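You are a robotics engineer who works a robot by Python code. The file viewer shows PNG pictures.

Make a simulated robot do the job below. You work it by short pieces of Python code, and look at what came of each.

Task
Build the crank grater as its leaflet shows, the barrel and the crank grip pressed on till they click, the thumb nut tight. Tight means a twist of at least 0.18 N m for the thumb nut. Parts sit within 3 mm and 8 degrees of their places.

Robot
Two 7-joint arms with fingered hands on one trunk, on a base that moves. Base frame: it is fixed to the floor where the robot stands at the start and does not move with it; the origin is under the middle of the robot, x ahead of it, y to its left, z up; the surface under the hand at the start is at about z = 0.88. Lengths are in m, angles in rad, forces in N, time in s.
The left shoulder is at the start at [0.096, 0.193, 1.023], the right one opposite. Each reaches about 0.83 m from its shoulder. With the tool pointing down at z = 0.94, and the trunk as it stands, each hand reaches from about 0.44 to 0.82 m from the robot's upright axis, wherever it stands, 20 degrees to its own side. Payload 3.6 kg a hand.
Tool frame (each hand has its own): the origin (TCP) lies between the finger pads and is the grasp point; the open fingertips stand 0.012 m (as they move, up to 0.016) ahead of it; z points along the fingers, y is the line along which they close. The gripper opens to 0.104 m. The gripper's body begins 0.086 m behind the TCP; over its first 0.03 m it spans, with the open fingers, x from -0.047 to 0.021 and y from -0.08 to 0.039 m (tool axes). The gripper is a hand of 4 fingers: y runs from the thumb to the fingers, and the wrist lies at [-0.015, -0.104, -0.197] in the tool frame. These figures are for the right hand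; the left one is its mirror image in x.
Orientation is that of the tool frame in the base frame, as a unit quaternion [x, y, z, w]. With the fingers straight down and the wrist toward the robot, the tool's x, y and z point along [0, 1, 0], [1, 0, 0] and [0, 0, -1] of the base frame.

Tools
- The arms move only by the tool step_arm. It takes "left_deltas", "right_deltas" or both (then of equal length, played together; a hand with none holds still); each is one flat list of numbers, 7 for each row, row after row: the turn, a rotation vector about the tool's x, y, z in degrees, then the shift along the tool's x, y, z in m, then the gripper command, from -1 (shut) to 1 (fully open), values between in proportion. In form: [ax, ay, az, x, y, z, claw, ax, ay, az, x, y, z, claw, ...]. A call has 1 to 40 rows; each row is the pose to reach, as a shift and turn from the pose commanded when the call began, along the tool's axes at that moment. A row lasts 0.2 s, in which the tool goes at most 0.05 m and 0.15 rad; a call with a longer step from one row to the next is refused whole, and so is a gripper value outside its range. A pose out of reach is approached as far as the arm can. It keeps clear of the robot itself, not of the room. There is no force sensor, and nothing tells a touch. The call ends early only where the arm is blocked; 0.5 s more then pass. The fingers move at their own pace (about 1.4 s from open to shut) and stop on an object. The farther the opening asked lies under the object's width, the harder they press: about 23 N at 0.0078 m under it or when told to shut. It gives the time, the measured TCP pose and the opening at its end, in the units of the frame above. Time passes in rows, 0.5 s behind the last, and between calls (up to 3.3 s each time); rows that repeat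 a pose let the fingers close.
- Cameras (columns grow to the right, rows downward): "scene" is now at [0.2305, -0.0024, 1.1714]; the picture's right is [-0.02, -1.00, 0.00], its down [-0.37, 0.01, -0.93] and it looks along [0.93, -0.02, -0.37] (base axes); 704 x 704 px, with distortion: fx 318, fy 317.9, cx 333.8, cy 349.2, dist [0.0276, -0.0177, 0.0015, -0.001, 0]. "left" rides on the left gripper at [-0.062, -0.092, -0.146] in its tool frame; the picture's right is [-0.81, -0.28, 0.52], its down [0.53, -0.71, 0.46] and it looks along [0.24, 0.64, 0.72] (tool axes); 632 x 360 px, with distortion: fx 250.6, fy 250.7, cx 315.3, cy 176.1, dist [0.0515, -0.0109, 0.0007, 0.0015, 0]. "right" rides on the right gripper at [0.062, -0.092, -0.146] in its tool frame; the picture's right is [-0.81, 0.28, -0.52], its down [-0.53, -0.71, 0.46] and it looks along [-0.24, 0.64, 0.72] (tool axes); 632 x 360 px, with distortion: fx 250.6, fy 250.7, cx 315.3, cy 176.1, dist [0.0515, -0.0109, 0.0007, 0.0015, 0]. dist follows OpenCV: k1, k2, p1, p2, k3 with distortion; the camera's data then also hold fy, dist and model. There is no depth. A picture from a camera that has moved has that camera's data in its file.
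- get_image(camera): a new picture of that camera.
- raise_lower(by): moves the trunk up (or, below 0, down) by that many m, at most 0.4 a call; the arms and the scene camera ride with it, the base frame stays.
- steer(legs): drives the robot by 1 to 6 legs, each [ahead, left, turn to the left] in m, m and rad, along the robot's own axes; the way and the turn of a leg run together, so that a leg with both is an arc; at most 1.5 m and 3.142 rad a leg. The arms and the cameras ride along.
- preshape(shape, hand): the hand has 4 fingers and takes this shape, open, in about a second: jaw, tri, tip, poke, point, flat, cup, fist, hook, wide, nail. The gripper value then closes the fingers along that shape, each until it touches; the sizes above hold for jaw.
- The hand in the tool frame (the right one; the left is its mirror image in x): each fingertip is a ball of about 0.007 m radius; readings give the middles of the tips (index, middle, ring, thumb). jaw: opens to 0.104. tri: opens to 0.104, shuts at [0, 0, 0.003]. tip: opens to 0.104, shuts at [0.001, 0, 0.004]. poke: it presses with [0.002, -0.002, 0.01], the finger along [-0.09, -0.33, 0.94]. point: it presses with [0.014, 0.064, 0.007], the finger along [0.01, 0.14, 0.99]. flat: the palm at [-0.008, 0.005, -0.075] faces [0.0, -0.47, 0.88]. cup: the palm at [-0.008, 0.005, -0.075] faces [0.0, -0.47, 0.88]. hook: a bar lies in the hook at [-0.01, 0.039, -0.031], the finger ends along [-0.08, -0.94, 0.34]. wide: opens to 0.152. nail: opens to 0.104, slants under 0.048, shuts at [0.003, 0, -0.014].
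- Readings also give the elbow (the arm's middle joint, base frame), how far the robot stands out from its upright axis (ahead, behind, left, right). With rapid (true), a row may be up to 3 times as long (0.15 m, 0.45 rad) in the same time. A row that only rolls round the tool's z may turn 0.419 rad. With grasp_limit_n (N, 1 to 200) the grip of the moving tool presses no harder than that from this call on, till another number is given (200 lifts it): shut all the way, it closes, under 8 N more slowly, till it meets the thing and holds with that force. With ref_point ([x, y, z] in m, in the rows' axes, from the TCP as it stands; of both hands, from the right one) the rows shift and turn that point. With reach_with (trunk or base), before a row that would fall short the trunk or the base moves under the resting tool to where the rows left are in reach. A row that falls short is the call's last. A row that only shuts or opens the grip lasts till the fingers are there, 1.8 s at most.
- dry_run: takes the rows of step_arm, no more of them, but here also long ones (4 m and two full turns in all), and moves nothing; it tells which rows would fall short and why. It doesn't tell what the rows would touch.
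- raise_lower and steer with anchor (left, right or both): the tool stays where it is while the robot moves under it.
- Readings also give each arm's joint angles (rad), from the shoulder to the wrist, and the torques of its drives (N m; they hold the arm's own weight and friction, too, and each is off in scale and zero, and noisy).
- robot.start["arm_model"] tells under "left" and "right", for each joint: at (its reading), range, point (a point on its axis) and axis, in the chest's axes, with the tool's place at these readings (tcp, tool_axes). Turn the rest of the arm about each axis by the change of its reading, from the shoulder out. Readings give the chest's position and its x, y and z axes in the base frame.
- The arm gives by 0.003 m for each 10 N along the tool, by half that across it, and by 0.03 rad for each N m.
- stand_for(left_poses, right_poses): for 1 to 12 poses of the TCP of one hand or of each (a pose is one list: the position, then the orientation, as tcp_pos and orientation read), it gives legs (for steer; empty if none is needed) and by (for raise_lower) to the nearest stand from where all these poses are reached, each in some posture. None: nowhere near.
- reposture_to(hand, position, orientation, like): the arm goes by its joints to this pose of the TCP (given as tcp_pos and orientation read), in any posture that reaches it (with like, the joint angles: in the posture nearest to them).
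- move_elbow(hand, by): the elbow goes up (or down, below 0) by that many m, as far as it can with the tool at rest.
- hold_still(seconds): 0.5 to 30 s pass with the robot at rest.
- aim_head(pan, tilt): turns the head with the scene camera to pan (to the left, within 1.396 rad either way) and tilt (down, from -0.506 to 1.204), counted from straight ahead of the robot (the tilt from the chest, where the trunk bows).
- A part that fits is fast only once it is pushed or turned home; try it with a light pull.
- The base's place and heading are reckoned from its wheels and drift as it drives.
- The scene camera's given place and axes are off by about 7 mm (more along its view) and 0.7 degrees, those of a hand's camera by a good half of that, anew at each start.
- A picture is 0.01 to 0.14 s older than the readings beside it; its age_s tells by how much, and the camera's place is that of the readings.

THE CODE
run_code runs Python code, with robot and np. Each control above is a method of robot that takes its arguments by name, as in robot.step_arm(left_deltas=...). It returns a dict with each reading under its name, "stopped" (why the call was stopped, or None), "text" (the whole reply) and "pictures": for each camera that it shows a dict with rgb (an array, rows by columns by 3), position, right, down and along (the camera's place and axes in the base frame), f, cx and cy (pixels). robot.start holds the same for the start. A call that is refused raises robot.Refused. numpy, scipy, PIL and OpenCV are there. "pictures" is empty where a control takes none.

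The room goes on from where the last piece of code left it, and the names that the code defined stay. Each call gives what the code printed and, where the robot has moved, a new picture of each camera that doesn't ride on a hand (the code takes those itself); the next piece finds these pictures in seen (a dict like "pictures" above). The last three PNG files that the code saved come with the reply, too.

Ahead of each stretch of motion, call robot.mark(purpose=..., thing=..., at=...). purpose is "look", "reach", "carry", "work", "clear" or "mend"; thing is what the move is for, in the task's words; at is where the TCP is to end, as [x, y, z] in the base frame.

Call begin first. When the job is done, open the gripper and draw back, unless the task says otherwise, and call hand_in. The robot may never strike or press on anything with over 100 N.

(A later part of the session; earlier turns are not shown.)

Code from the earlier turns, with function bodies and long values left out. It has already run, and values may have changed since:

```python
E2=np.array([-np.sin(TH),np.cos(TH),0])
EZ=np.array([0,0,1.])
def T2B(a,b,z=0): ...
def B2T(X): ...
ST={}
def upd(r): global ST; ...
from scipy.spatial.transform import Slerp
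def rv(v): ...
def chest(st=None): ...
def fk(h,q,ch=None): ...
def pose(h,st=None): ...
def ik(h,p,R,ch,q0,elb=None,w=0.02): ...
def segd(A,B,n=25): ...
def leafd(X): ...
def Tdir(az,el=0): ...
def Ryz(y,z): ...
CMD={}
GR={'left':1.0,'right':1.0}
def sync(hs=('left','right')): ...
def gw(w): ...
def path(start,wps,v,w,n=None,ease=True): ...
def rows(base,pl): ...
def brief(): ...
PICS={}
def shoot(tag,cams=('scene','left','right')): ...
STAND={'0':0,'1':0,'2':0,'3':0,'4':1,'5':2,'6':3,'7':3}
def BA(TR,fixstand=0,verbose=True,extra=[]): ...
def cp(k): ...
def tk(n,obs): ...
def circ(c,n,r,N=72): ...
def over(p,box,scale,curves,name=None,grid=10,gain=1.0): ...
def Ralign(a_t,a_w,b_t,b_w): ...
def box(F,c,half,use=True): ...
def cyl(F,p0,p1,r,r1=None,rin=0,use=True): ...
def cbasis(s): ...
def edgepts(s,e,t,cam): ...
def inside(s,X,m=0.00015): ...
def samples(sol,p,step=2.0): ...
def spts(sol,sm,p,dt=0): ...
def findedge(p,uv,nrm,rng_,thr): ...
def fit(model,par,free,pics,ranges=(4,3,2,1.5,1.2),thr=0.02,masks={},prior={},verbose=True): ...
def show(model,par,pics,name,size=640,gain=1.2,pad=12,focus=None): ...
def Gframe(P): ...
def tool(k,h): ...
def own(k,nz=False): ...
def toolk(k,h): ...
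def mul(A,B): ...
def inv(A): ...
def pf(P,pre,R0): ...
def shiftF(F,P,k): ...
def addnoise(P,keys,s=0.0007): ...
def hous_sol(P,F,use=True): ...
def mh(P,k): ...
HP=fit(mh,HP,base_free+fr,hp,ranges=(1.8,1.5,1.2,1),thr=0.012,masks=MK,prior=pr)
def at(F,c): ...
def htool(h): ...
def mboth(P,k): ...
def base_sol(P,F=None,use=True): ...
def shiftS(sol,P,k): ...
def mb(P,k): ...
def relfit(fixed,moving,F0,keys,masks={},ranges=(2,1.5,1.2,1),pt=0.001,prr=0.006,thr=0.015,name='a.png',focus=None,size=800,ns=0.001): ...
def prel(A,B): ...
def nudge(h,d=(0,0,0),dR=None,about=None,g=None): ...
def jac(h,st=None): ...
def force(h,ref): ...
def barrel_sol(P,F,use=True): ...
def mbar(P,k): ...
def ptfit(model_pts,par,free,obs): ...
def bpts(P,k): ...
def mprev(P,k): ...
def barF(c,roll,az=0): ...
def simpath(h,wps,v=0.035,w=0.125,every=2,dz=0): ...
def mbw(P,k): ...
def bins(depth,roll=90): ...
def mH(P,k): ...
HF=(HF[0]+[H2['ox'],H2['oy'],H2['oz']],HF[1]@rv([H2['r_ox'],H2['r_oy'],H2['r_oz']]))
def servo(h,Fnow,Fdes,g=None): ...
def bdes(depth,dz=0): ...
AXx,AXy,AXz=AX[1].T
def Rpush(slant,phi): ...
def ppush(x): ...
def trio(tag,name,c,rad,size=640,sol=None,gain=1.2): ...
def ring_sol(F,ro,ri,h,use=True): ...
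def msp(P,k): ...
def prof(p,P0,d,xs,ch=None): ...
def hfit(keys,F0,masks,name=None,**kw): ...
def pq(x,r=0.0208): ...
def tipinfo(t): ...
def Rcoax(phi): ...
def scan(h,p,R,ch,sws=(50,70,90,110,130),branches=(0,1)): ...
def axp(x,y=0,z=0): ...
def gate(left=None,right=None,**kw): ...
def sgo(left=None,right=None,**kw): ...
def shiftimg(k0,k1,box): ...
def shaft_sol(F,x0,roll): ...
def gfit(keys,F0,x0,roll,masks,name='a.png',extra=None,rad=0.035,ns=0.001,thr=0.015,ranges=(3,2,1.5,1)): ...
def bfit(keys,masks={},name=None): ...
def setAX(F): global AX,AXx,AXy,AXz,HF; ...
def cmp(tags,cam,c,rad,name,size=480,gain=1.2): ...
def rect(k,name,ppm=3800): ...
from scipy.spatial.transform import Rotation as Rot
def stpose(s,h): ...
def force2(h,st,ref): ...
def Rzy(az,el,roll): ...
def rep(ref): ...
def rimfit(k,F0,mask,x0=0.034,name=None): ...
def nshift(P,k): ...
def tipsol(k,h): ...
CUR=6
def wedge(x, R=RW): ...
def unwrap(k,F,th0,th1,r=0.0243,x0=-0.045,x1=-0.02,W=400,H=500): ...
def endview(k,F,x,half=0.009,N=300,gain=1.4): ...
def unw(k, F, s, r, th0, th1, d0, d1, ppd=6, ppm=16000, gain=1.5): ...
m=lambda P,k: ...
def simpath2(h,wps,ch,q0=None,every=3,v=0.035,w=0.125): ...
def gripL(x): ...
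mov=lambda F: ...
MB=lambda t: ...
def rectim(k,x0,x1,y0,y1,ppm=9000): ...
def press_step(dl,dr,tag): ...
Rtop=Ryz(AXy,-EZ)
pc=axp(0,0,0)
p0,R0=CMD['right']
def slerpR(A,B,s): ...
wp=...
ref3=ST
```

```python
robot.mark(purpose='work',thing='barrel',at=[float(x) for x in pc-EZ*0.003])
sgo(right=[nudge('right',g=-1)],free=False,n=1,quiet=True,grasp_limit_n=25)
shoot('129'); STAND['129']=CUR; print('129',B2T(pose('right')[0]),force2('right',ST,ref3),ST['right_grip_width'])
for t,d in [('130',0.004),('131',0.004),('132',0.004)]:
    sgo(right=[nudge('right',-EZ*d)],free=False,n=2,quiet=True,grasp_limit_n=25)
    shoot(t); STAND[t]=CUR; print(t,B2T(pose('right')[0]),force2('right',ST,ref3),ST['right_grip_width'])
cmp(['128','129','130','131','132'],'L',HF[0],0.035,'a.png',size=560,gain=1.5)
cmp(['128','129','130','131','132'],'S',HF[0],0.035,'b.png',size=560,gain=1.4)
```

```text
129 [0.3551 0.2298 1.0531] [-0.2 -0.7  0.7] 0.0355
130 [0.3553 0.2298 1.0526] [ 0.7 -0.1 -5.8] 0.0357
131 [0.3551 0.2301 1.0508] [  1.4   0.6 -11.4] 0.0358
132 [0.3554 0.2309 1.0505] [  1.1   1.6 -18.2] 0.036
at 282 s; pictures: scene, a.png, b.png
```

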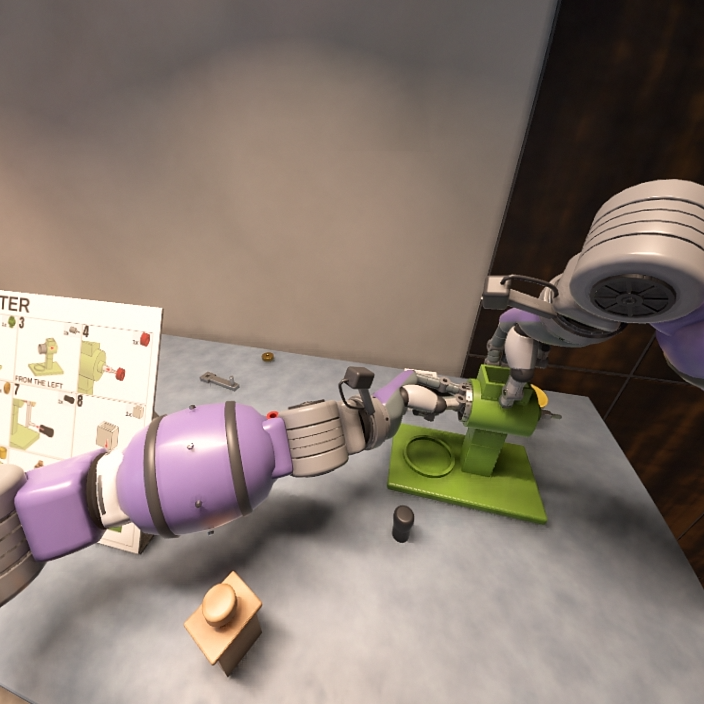

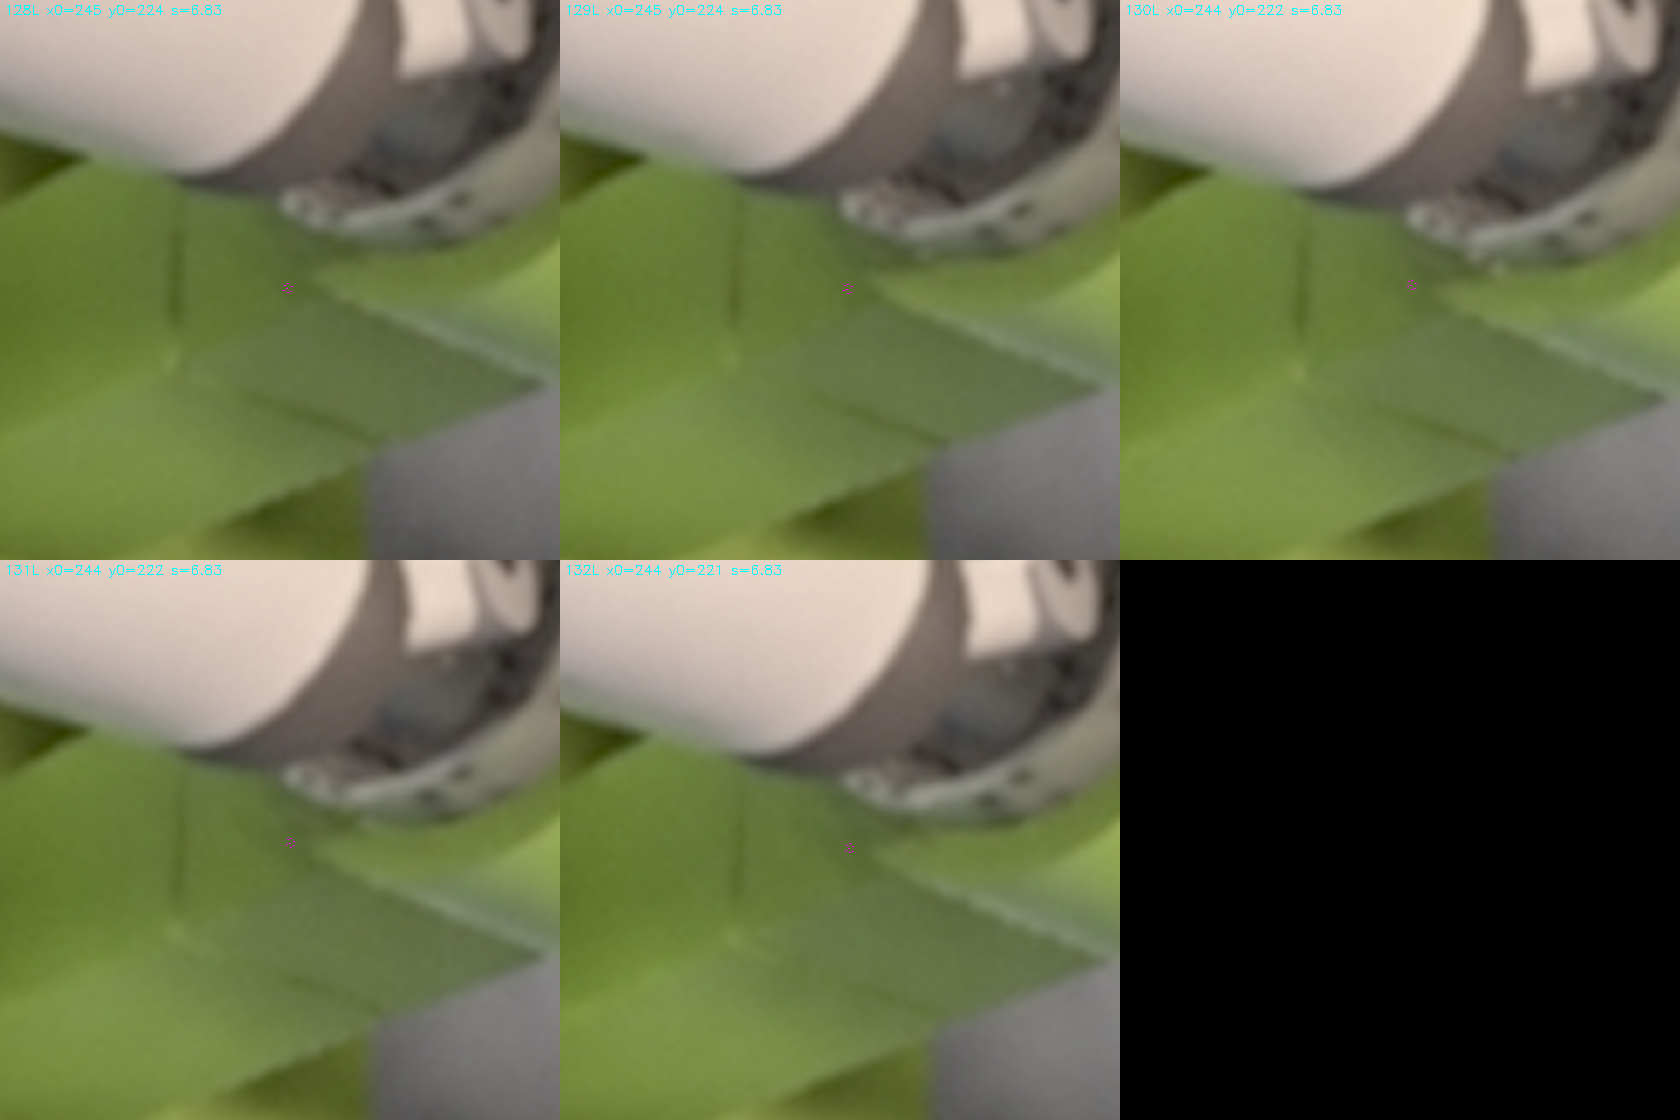

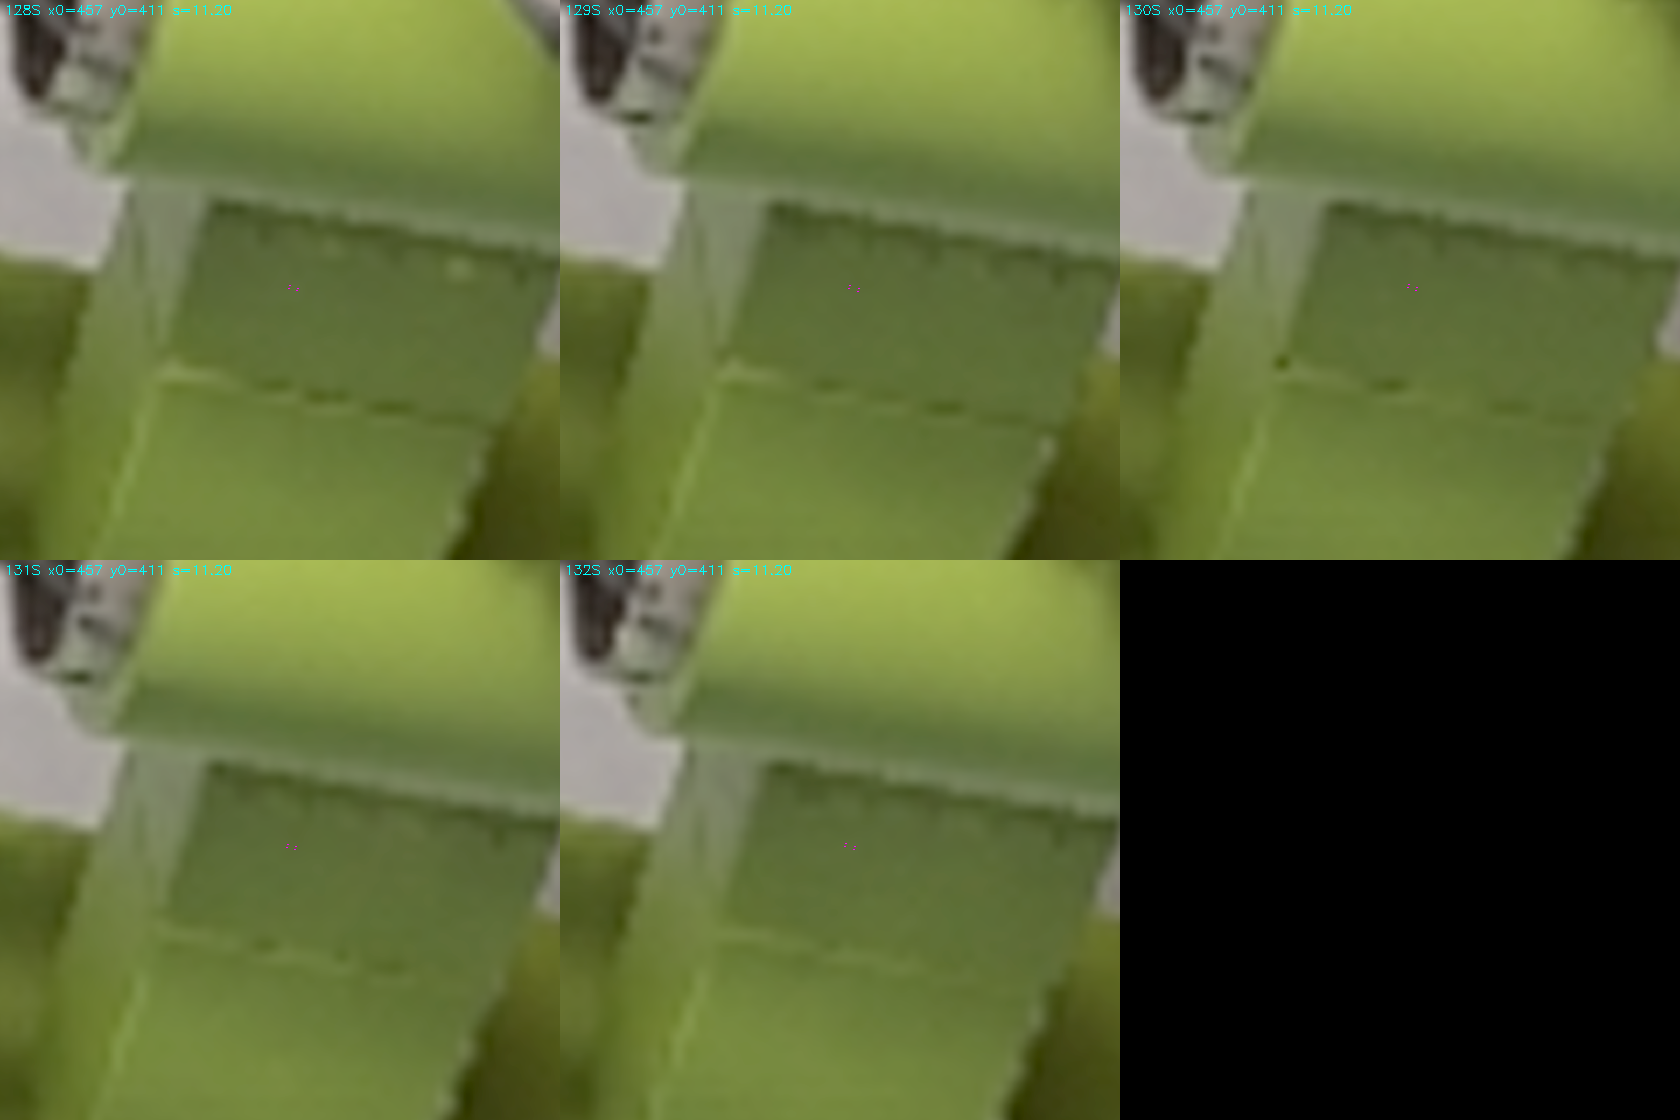

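```python
for t,d in [('133',0.006),('134',0.006)]:
    sgo(right=[nudge('right',-EZ*d)],free=False,n=2,quiet=True,grasp_limit_n=25)
    shoot(t); STAND[t]=CUR; print(t,B2T(pose('right')[0]),force2('right',ST,ref3),ST['right_grip_width'],B2T(pose('left')[0]))
cmp(['132','133','134'],'L',axp(0,0,-0.015),0.065,'a.png',size=620,gain=1.4)
cmp(['132','133','134'],'S',HF[0],0.035,'b.png',size=560,gain=1.4)
```

```text
133 [0.3548 0.2314 1.0494] [  1.3   1.5 -27.3] 0.037 [0.3565 0.2619 1.0174]
134 [0.3564 0.2318 1.046 ] [  0.7   0.  -30. ] 0.0378 [0.3565 0.2617 1.0171]
at 284 s; pictures: scene, a.png, b.png
```

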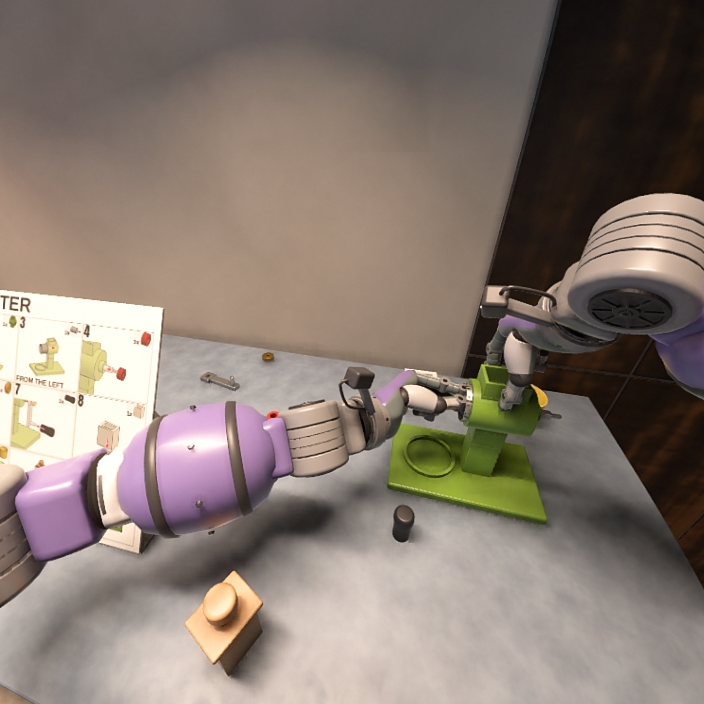

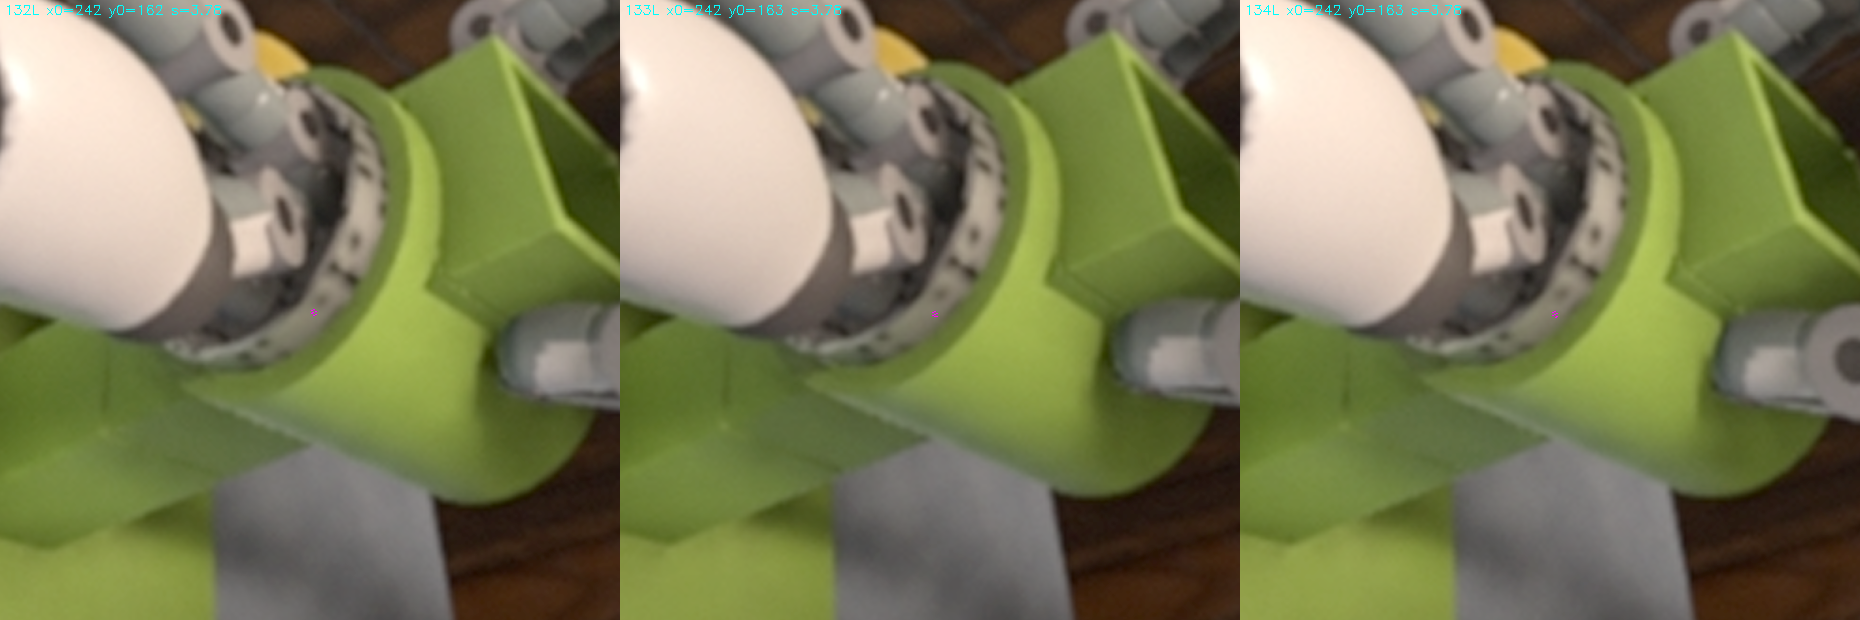

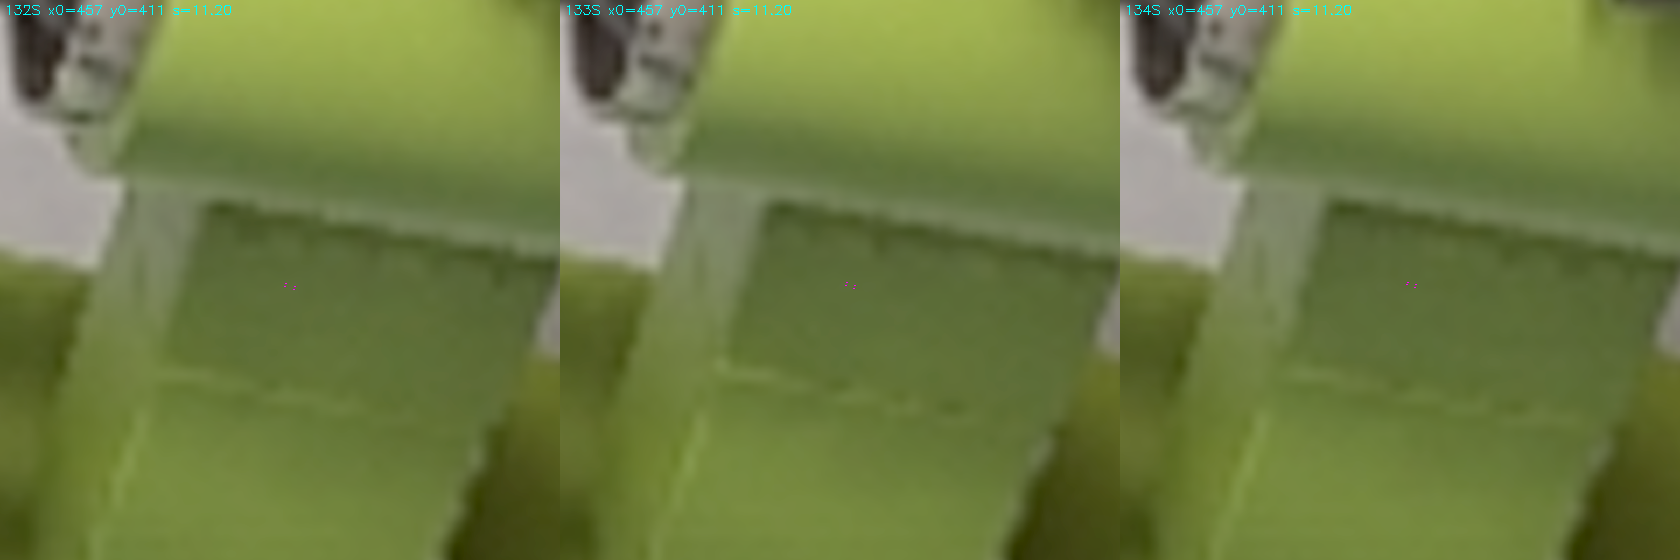

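```python
sgo(right=[nudge('right',-EZ*0.005)],free=False,n=2,quiet=True,grasp_limit_n=25)
shoot('135'); STAND['135']=CUR; print('135',B2T(pose('right')[0]),force2('right',ST,ref3),ST['right_grip_width'])
zc=pose('right')[0][2]; print(CMD['right'][0][2],zc)
for t,d in [('136',zc+0.004-CMD['right'][0][2]),('137',0.004),('138',0.004)]:
    sgo(right=[nudge('right',EZ*d)],free=False,n=2 if d<0.01 else 5,quiet=True,grasp_limit_n=25)
    shoot(t); STAND[t]=CUR; F=force2('right',ST,ref3); print(t,B2T(pose('right')[0]),CMD['right'][0][2],F,ST['right_grip_width'])
    if F[2]>12: break
ts=[x for x in ['135','136','137','138'] if x+'L' in PICS]
cmp(ts,'L',HF[0],0.035,'a.png',size=560,gain=1.5)
cmp(ts,'S',HF[0],0.035,'b.png',size=560,gain=1.4)
```

```text
135 [0.3565 0.2319 1.0455] [  1.8   1.7 -38. ] 0.0378
1.0230000000000001 1.0455
136 [0.3549 0.2309 1.0482] 1.0495 [-3.4 -0.1  5.6] 0.0356
137 [0.3561 0.2298 1.0493] 1.0535 [-3.2 -0.  11. ] 0.0349
138 [0.3542 0.23   1.0506] 1.0575 [-3.5  0.  13.3] 0.0343
at 287 s; pictures: scene, a.png, b.png
```

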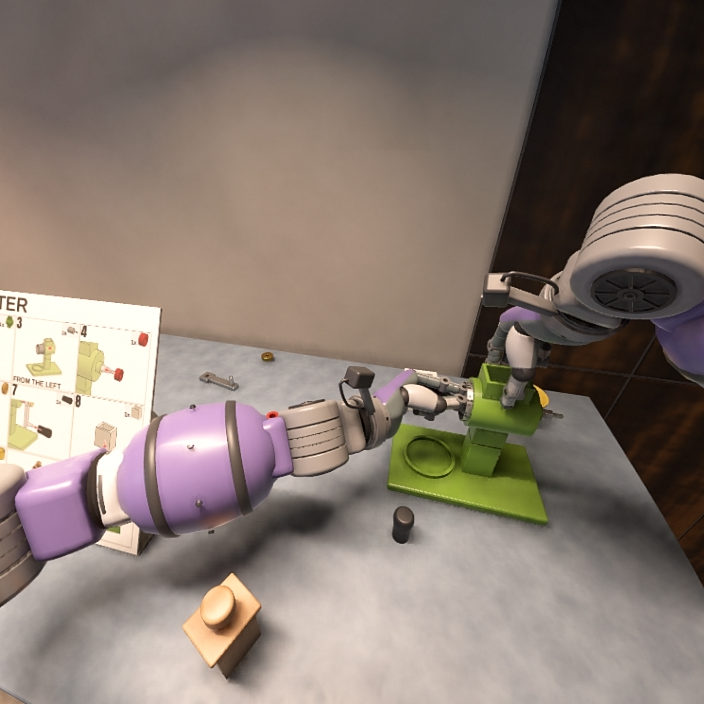

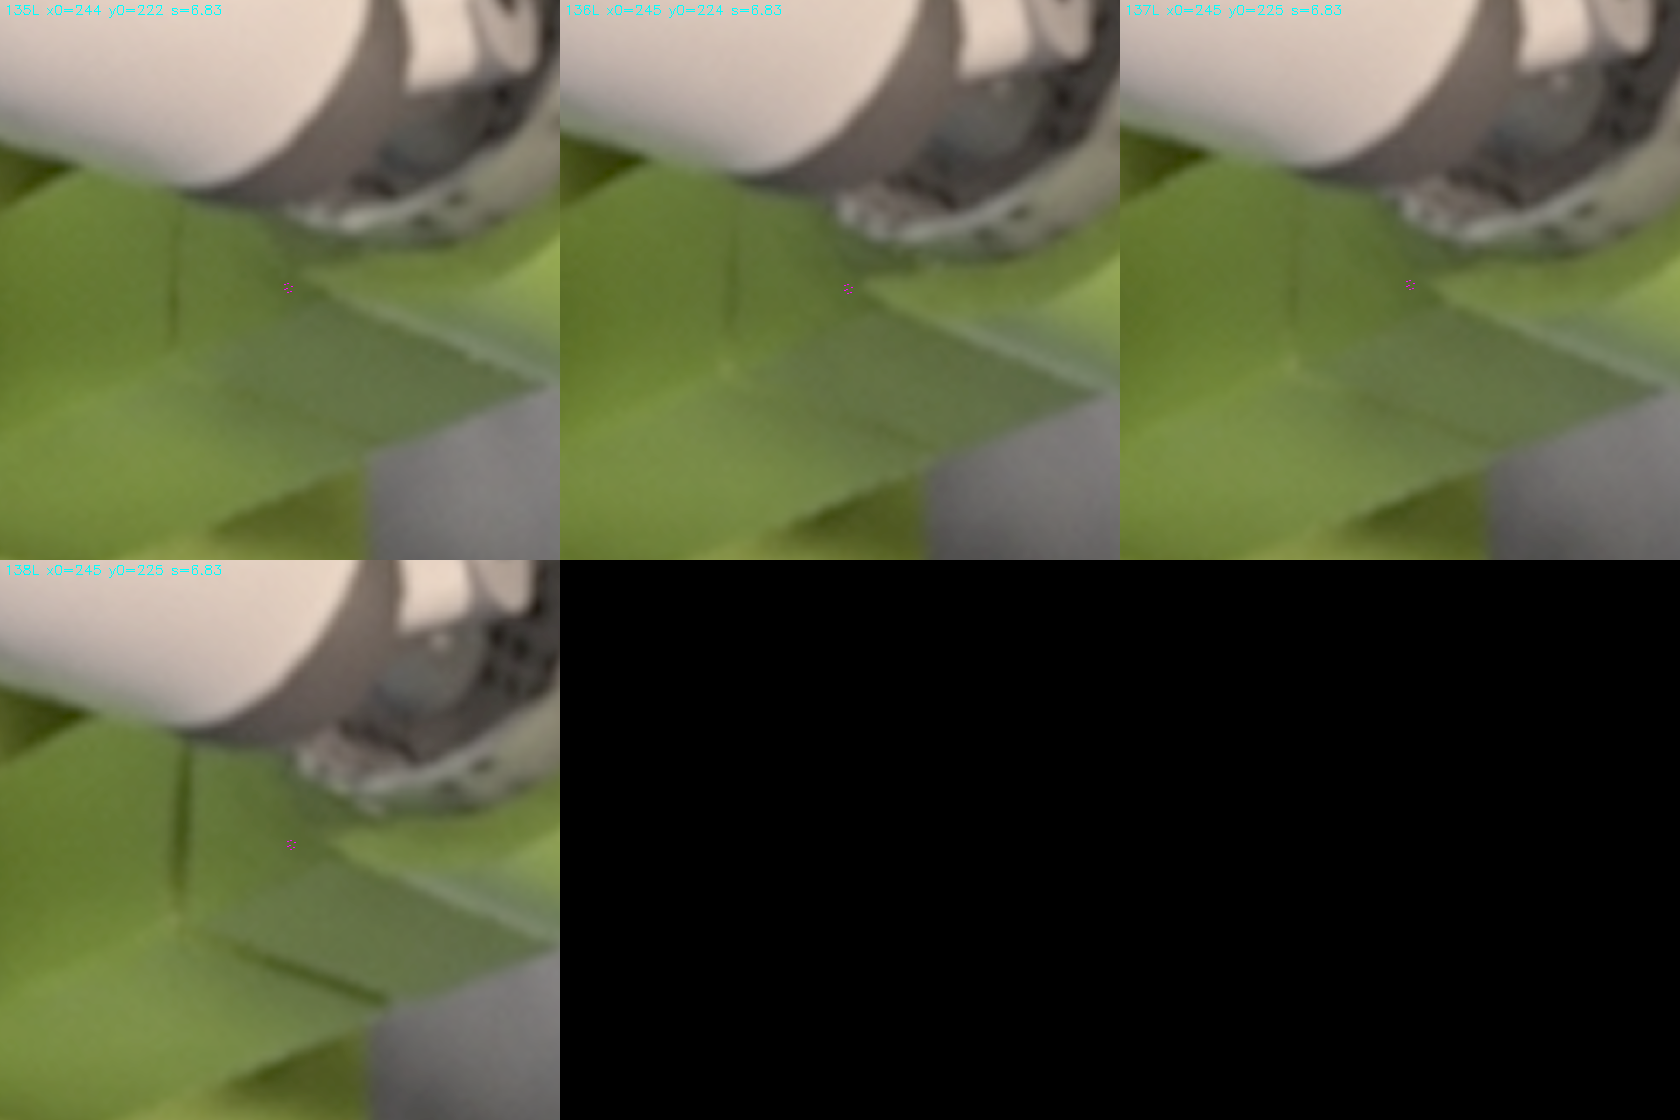

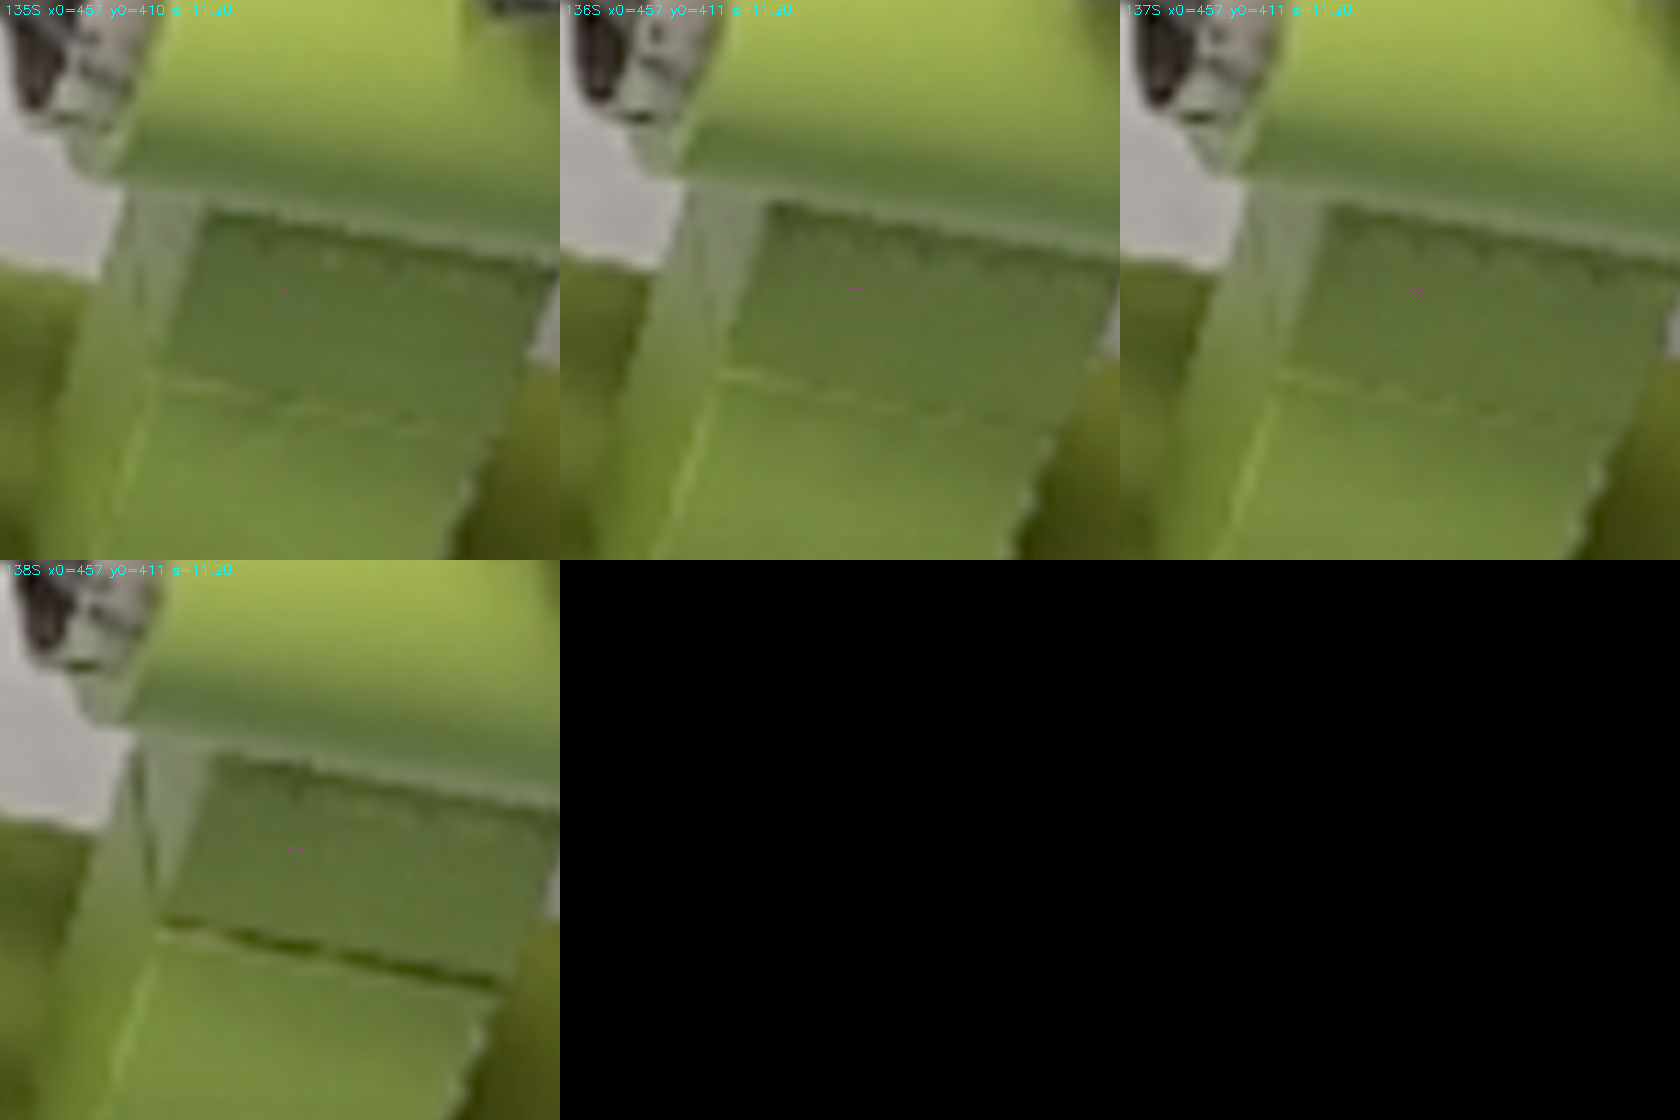

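```python
sgo(right=[nudge('right',-EZ*0.026)],free=False,n=6,quiet=True,grasp_limit_n=25)
shoot('139'); STAND['139']=CUR; print('139',B2T(pose('right')[0]),force2('right',ST,ref3),ST['right_grip_width'])
robot.mark(purpose='work',thing='drum',at=[float(x) for x in CMD['left'][0]+AXx*0.0125])
refl=ST
sgo(left=[nudge('left',AXx*0.0125+EZ*0.0015)],right=[nudge('right',EZ*0.008)],free=False,n=5,quiet=True,grasp_limit_n=25)
shoot('140'); STAND['140']=CUR; print('140',B2T(pose('right')[0]),force2('right',ST,ref3),B2T(pose('left')[0]),force2('left',ST,refl))
cmp(['138','139','140'],'L',axp(-0.02,0,-0.02),0.055,'a.png',size=620,gain=1.4)
cmp(['135','139','140'],'S',axp(0,0,-0.02),0.08,'b.png',size=620,gain=1.4)
```

```text
139 [0.3557 0.2299 1.0449] [  1.    1.1 -24.8] 0.0364
140 [0.3548 0.2308 1.0456] [ -1.2   1.4 -10.9] [0.3565 0.2491 1.0182] [ 0.8 -1.7  0.1]
at 290 s; pictures: scene, a.png, b.png
```

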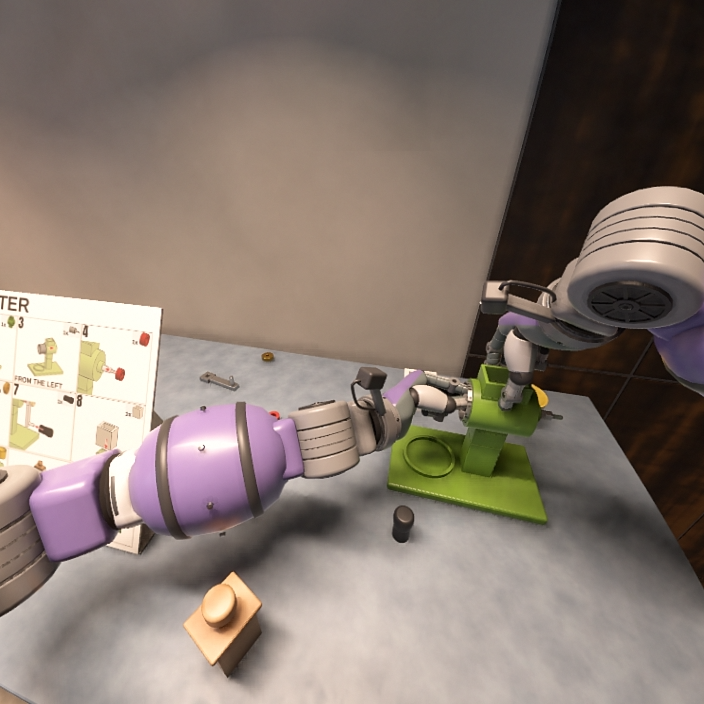

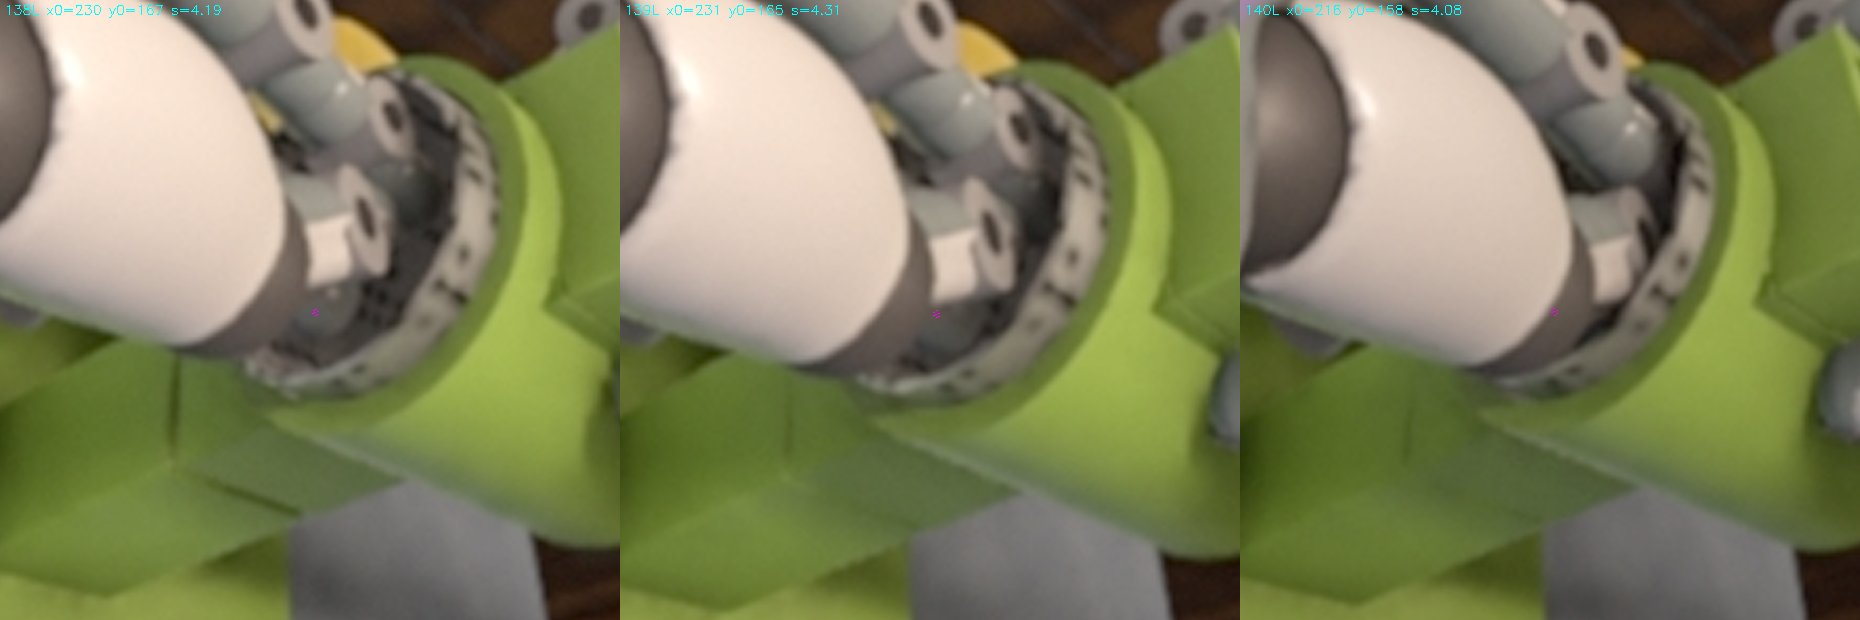

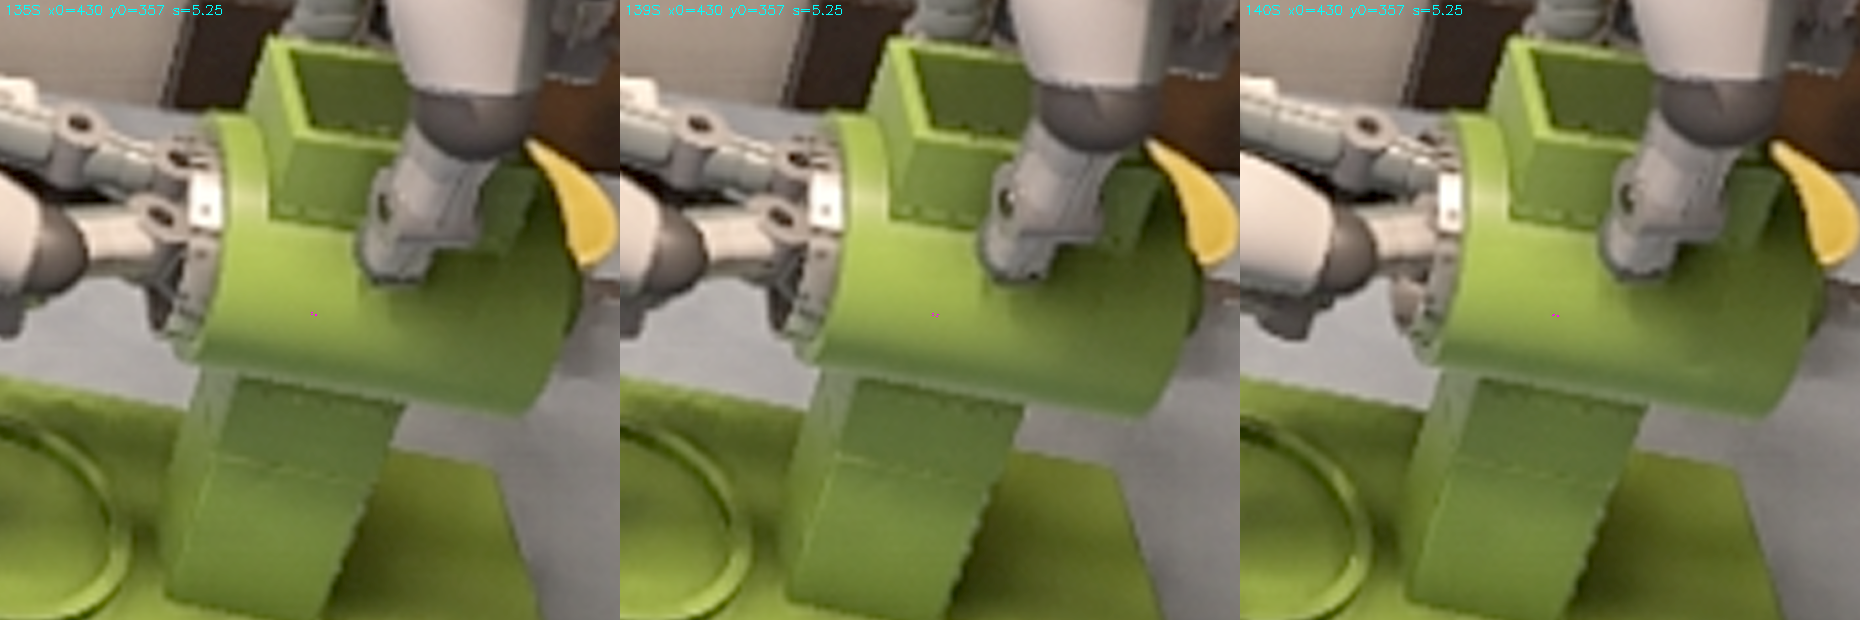

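```python
print(ST['right_fingertips'],PICS['128L']['st']['right_fingertips'],PICS['117L']['st']['right_fingertips'],PICS['103L']['st']['right_fingertips'])
print(B2T(chest()[0]),B2T(PICS['140S']['position']))
for h in('left','right'): print(h,np.round([B2T(x) for x in fk(h,ST[h+'_joint angles'])[2]],3))
def armcaps(h,q,ch):
    p,R,pts=fk(h,q,ch); m=1 if h=='right' else -1
    return [(pts[1],pts[3],0.06),(pts[3],pts[5],0.055),(pts[5],p+R@[-0.012*m,0.0,-0.08],0.05),(p+R@[-0.012*m,0.0,-0.08],p,0.035),(p+R@[0.062*m,-0.092,-0.146],p+R@[0.03*m,-0.07,-0.14],0.022)]
def capd(A,B):
    return min(np.linalg.norm(segd(a[0],a[1],12)[:,None]-segd(b[0],b[1],12)[None],axis=2).min()-a[2]-b[2] for a in A for b in B)
def sim2(left=None,right=None,ch=None,every=3,v=0.035,w=0.125,q0=None,start=None):
    ch=ch or chest(); W_={h:x for h,x in(('left',left),('right',right)) if x}
    st={h:(start[h] if start and h in start else pose(h)) for h in W_}
    N=max(len(path((*st[h],GR[h]),W_[h],v,w)) for h in W_); pl={h:path((*st[h],GR[h]),W_[h],v,w,N) for h in W_}
    q={h:np.array(q0[h] if q0 and h in q0 else ST[h+'_joint angles']) for h in('left','right')}
    for i in range(N):
        s=''
        for h in W_:
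            q[h],e,er,pts=ik(h,*pl[h][i][:2],ch,q[h]); cs=armcaps(h,q[h],ch)
            s+=' | %s %s %s e%.3f elb%s leaf %.3f'%(h[0],np.round(B2T(pl[h][i][0]),2),np.round(q[h],1),e+er*.1,np.round(B2T(pts[3]),2),min(leafd(segd(c[0],c[1])).min()-c[2] for c in cs))
        if i%every==0 or i==N-1: print(i,s,'| arms %.3f'%capd(armcaps('left',q['left'],ch),armcaps('right',q['right'],ch)))
    return q
def Rdown(az,lean=0): return Ryz(Tdir(az,lean),Tdir(az,lean-90))
pl0,Rl0=CMD['left']
Rpk=Rdown(-15,35); ppk=T2B(0.15,0.58,1.27)
wl=[(pl0-AXx*0.035,Rl0,-1),(T2B(0.30,0.36,1.11),slerpR(Rl0,Rpk,0.25),-1),(T2B(0.22,0.46,1.22),slerpR(Rl0,Rpk,0.65),-1),(ppk,Rpk,-1)]
q=sim2(left=wl,every=2)
SP=T2B(0.3867,0.5736,0.8804); Rsp=Rdown(42)
wr=[(CMD['right'][0]+EZ*0.06,Rtop,gw(0.05)),(T2B(0.37,0.36,1.08),Rdown(20),gw(0.04)),(SP+EZ*0.09-E2*0.02,Rsp,gw(0.04)),(SP+EZ*0.012,Rsp,gw(0.04))]
q2=sim2(right=wr,q0=q,every=2)
```

```text
[[0.009, 0.0274, 0.0041], [-0.0089, 0.0263, 0.0031], [-0.0253, -0.0041, -0.0661], [-0.001, -0.0236, 0.0017]] [[0.0089, 0.0372, 0.0043], [-0.0095, 0.0365, 0.0039], [-0.0243, -0.0069, -0.0562], [-0.0005, -0.0377, 0.0041]] [[0.0093, 0.0142, 0.0044], [-0.0089, 0.0144, 0.0044], [-0.0245, -0.0038, -0.0658], [-0.0001, -0.0167, 0.0019]] [[0.01, 0.0259, 0.0036], [-0.008, 0.0251, 0.0036], [-0.0248, -0.0081, -0.0541], [0.0002, -0.0267, 0.0029]]
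[-0.1392  0.3238  1.1748] [-0.0056  0.3605  1.3013]
left [[-0.164  0.447  1.165]
 [-0.186  0.511  1.165]
 [-0.119  0.564  1.129]
 [ 0.058  0.665  1.043]
 [ 0.128  0.599  1.035]
 [ 0.227  0.43   1.042]
 [ 0.265  0.392  1.032]]
right [[-0.081  0.212  1.165]
 [-0.059  0.148  1.165]
 [ 0.009  0.084  1.154]
 [ 0.185 -0.047  1.139]
 [ 0.225  0.034  1.174]
 [ 0.249  0.216  1.243]
 [ 0.282  0.216  1.199]]
0  | l [0.36 0.27 1.02] [ 1.7  0.3 -1.5  1.7  0.4 -0.3  2.5] e0.000 elb[0.05 0.68 1.05] leaf 0.045 | arms -0.023
2  | l [0.34 0.31 1.05] [ 1.8  0.5 -1.5  1.9  0.4 -0.3  2.4] e0.000 elb[0.03 0.72 1.1 ] leaf 0.057 | arms 0.015
4  | l [0.31 0.35 1.1 ] [ 2.1  0.7 -1.6  2.1  0.6 -0.4  2.3] e0.000 elb[0.01 0.76 1.17] leaf 0.093 | arms 0.059
6  | l [0.28 0.39 1.14] [ 2.4  0.8 -1.8  2.2  0.8 -0.4  2.1] e0.000 elb[-0.04  0.78  1.24] leaf 0.120 | arms 0.053
8  | l [0.24 0.43 1.19] [ 2.7  0.9 -1.9  2.3  1.1 -0.5  1.8] e0.000 elb[-0.1   0.78  1.29] leaf 0.133 | arms 0.080
10  | l [0.21 0.47 1.22] [ 3.   1.  -1.9  2.3  1.4 -0.6  1.4] e0.000 elb[-0.15  0.79  1.3 ] leaf 0.153 | arms 0.130
12  | l [0.18 0.52 1.25] [ 3.   1.2 -1.8  2.3  1.5 -0.8  1. ] e0.000 elb[-0.19  0.81  1.27] leaf 0.147 | arms 0.193
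14  | l [0.16 0.57 1.27] [ 3.   1.3 -1.7  2.3  1.6 -0.9  0.7] e0.000 elb[-0.23  0.81  1.24] leaf 0.151 | arms 0.250
15  | l [0.15 0.58 1.27] [ 3.   1.4 -1.6  2.3  1.6 -0.9  0.6] e0.000 elb[-0.23  0.81  1.24] leaf 0.153 | arms 0.261
0  | r [0.36 0.23 1.06] [ 1.9  1.1 -1.   2.2 -2.1  1.8 -1.9] e0.000 elb[ 0.19 -0.04  1.15] leaf 0.334 | arms 0.257
2  | r [0.36 0.26 1.09] [ 1.9  1.  -1.   2.1 -2.   1.9 -2. ] e0.000 elb[ 0.21 -0.01  1.16] leaf 0.318 | arms 0.231
4  | r [0.37 0.33 1.08] [ 1.9  0.8 -1.   2.  -2.1  1.8 -2.1] e0.000 elb[0.23 0.03 1.15] leaf 0.271 | arms 0.189
6  | r [0.37 0.39 1.06] [ 1.9  0.7 -1.1  1.9 -2.1  1.7 -2.2] e0.000 elb[0.24 0.07 1.14] leaf 0.221 | arms 0.156
8  | r [0.38 0.45 1.03] [ 1.9  0.5 -1.1  1.8 -2.2  1.6 -2.2] e0.000 elb[0.25 0.11 1.13] leaf 0.169 | arms 0.138
10  | r [0.38 0.5  1.  ] [ 1.9  0.4 -1.2  1.6 -2.2  1.4 -2.3] e0.000 elb[0.25 0.16 1.11] leaf 0.121 | arms 0.136
12  | r [0.39 0.56 0.96] [ 1.8  0.2 -1.2  1.4 -2.3  1.3 -2.5] e0.000 elb[0.24 0.2  1.1 ] leaf 0.082 | arms 0.139
14  | r [0.39 0.57 0.9 ] [ 1.7  0.2 -1.3  1.3 -2.3  1.2 -2.5] e0.000 elb[0.23 0.21 1.08] leaf 0.079 | arms 0.166
15  | r [0.39 0.57 0.89] [ 1.7  0.2 -1.3  1.3 -2.3  1.2 -2.5] e0.000 elb[0.23 0.22 1.07] leaf 0.079 | arms 0.172
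at 290 s; pictures: none, as the robot has not moved
```

```python
def plan_seq(segs,v=0.035,w=0.125,free=()):
    hs=sorted({h for s in segs for h in('left','right') if s.get(h)})
    cur={h:((*pose(h),GR[h]) if h in free else (*CMD[h],GR[h])) for h in hs}; pl={h:[] for h in hs}
    for s in segs:
        vv=s.get('v',v); ww=s.get('w',w); e=s.get('ease',False)
        N=max(len(path(cur[h],s[h],vv,ww,s.get('n'),e)) for h in hs if s.get(h))
        for h in hs:
            x=path(cur[h],s[h],vv,ww,N,e) if s.get(h) else [cur[h]]*N
            pl[h]+=x; cur[h]=x[-1]
    return pl
def simpl(pl,ch=None,every=3,q0=None):
    ch=ch or chest(); q={h:np.array(q0[h] if q0 and h in q0 else ST[h+'_joint angles']) for h in('left','right')}; N=len(next(iter(pl.values())))
    for i in range(N):
        s=''
        for h in pl:
            q[h],e,er,pts=ik(h,*pl[h][i][:2],ch,q[h]); cs=armcaps(h,q[h],ch)
            s+=' | %s %s %s e%.3f elb%s leaf %.3f'%(h[0],np.round(B2T(pl[h][i][0]),2),np.round(q[h],1),e+er*.1,np.round(B2T(pts[3]),2),min(leafd(segd(c[0],c[1])).min()-c[2] for c in cs))
        if i%every==0 or i==N-1: print(i,s,'| arms %.3f'%capd(armcaps('left',q['left'],ch),armcaps('right',q['right'],ch)))
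    return q
def drypl(pl):
    N=len(next(iter(pl.values()))); idx=np.unique(np.round(np.linspace(0,N-1,min(N,40))).astype(int))
    r=robot.dry_run(**{h+'_deltas':rows(CMD[h],[pl[h][i] for i in idx]) for h in pl})
    ok='every row is in reach' in r['text'] and 'short' not in r['text']
    if not ok: print('GATE FAIL',N,r['text'])
    return ok
def runpl(pl,quiet=False,**kw):
    if not drypl(pl): raise RuntimeError('gate')
    N=len(next(iter(pl.values())))
    for i in range(0,N,40):
        r=upd(robot.step_arm(**{h+'_deltas':rows(CMD[h],pl[h][i:i+40]) for h in pl},**kw))
        if r.get('stopped'):
            print(r['text'][:700]); sync(pl.keys()); brief(); raise RuntimeError('stopped')
        for h in pl: CMD[h]=pl[h][i:i+40][-1][:2]; GR[h]=pl[h][i:i+40][-1][2]
    if not quiet: brief()
    return r
TAG=[141]
def shot():
    t=str(TAG[0]); TAG[0]+=1; shoot(t); STAND[t]=CUR; return t
sgo(left=[nudge('left',AXx*0.0065)],right=[nudge('right',EZ*0.005)],free=False,n=3,quiet=True,grasp_limit_n=25)
t=shot(); print(t,B2T(pose('right')[0]),force2('right',ST,ref3),B2T(pose('left')[0]),force2('left',ST,refl))
cmp(['119','140',t],'L',axp(-0.02,0,-0.02),0.055,'a.png',size=620,gain=1.4)
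```

```text
141 [0.3549 0.2314 1.0466] [-1.7  0.5 -3.8] [0.3579 0.2438 1.0165] [-0.5 -1.4  0.1]
at 291 s; pictures: scene, a.png
```

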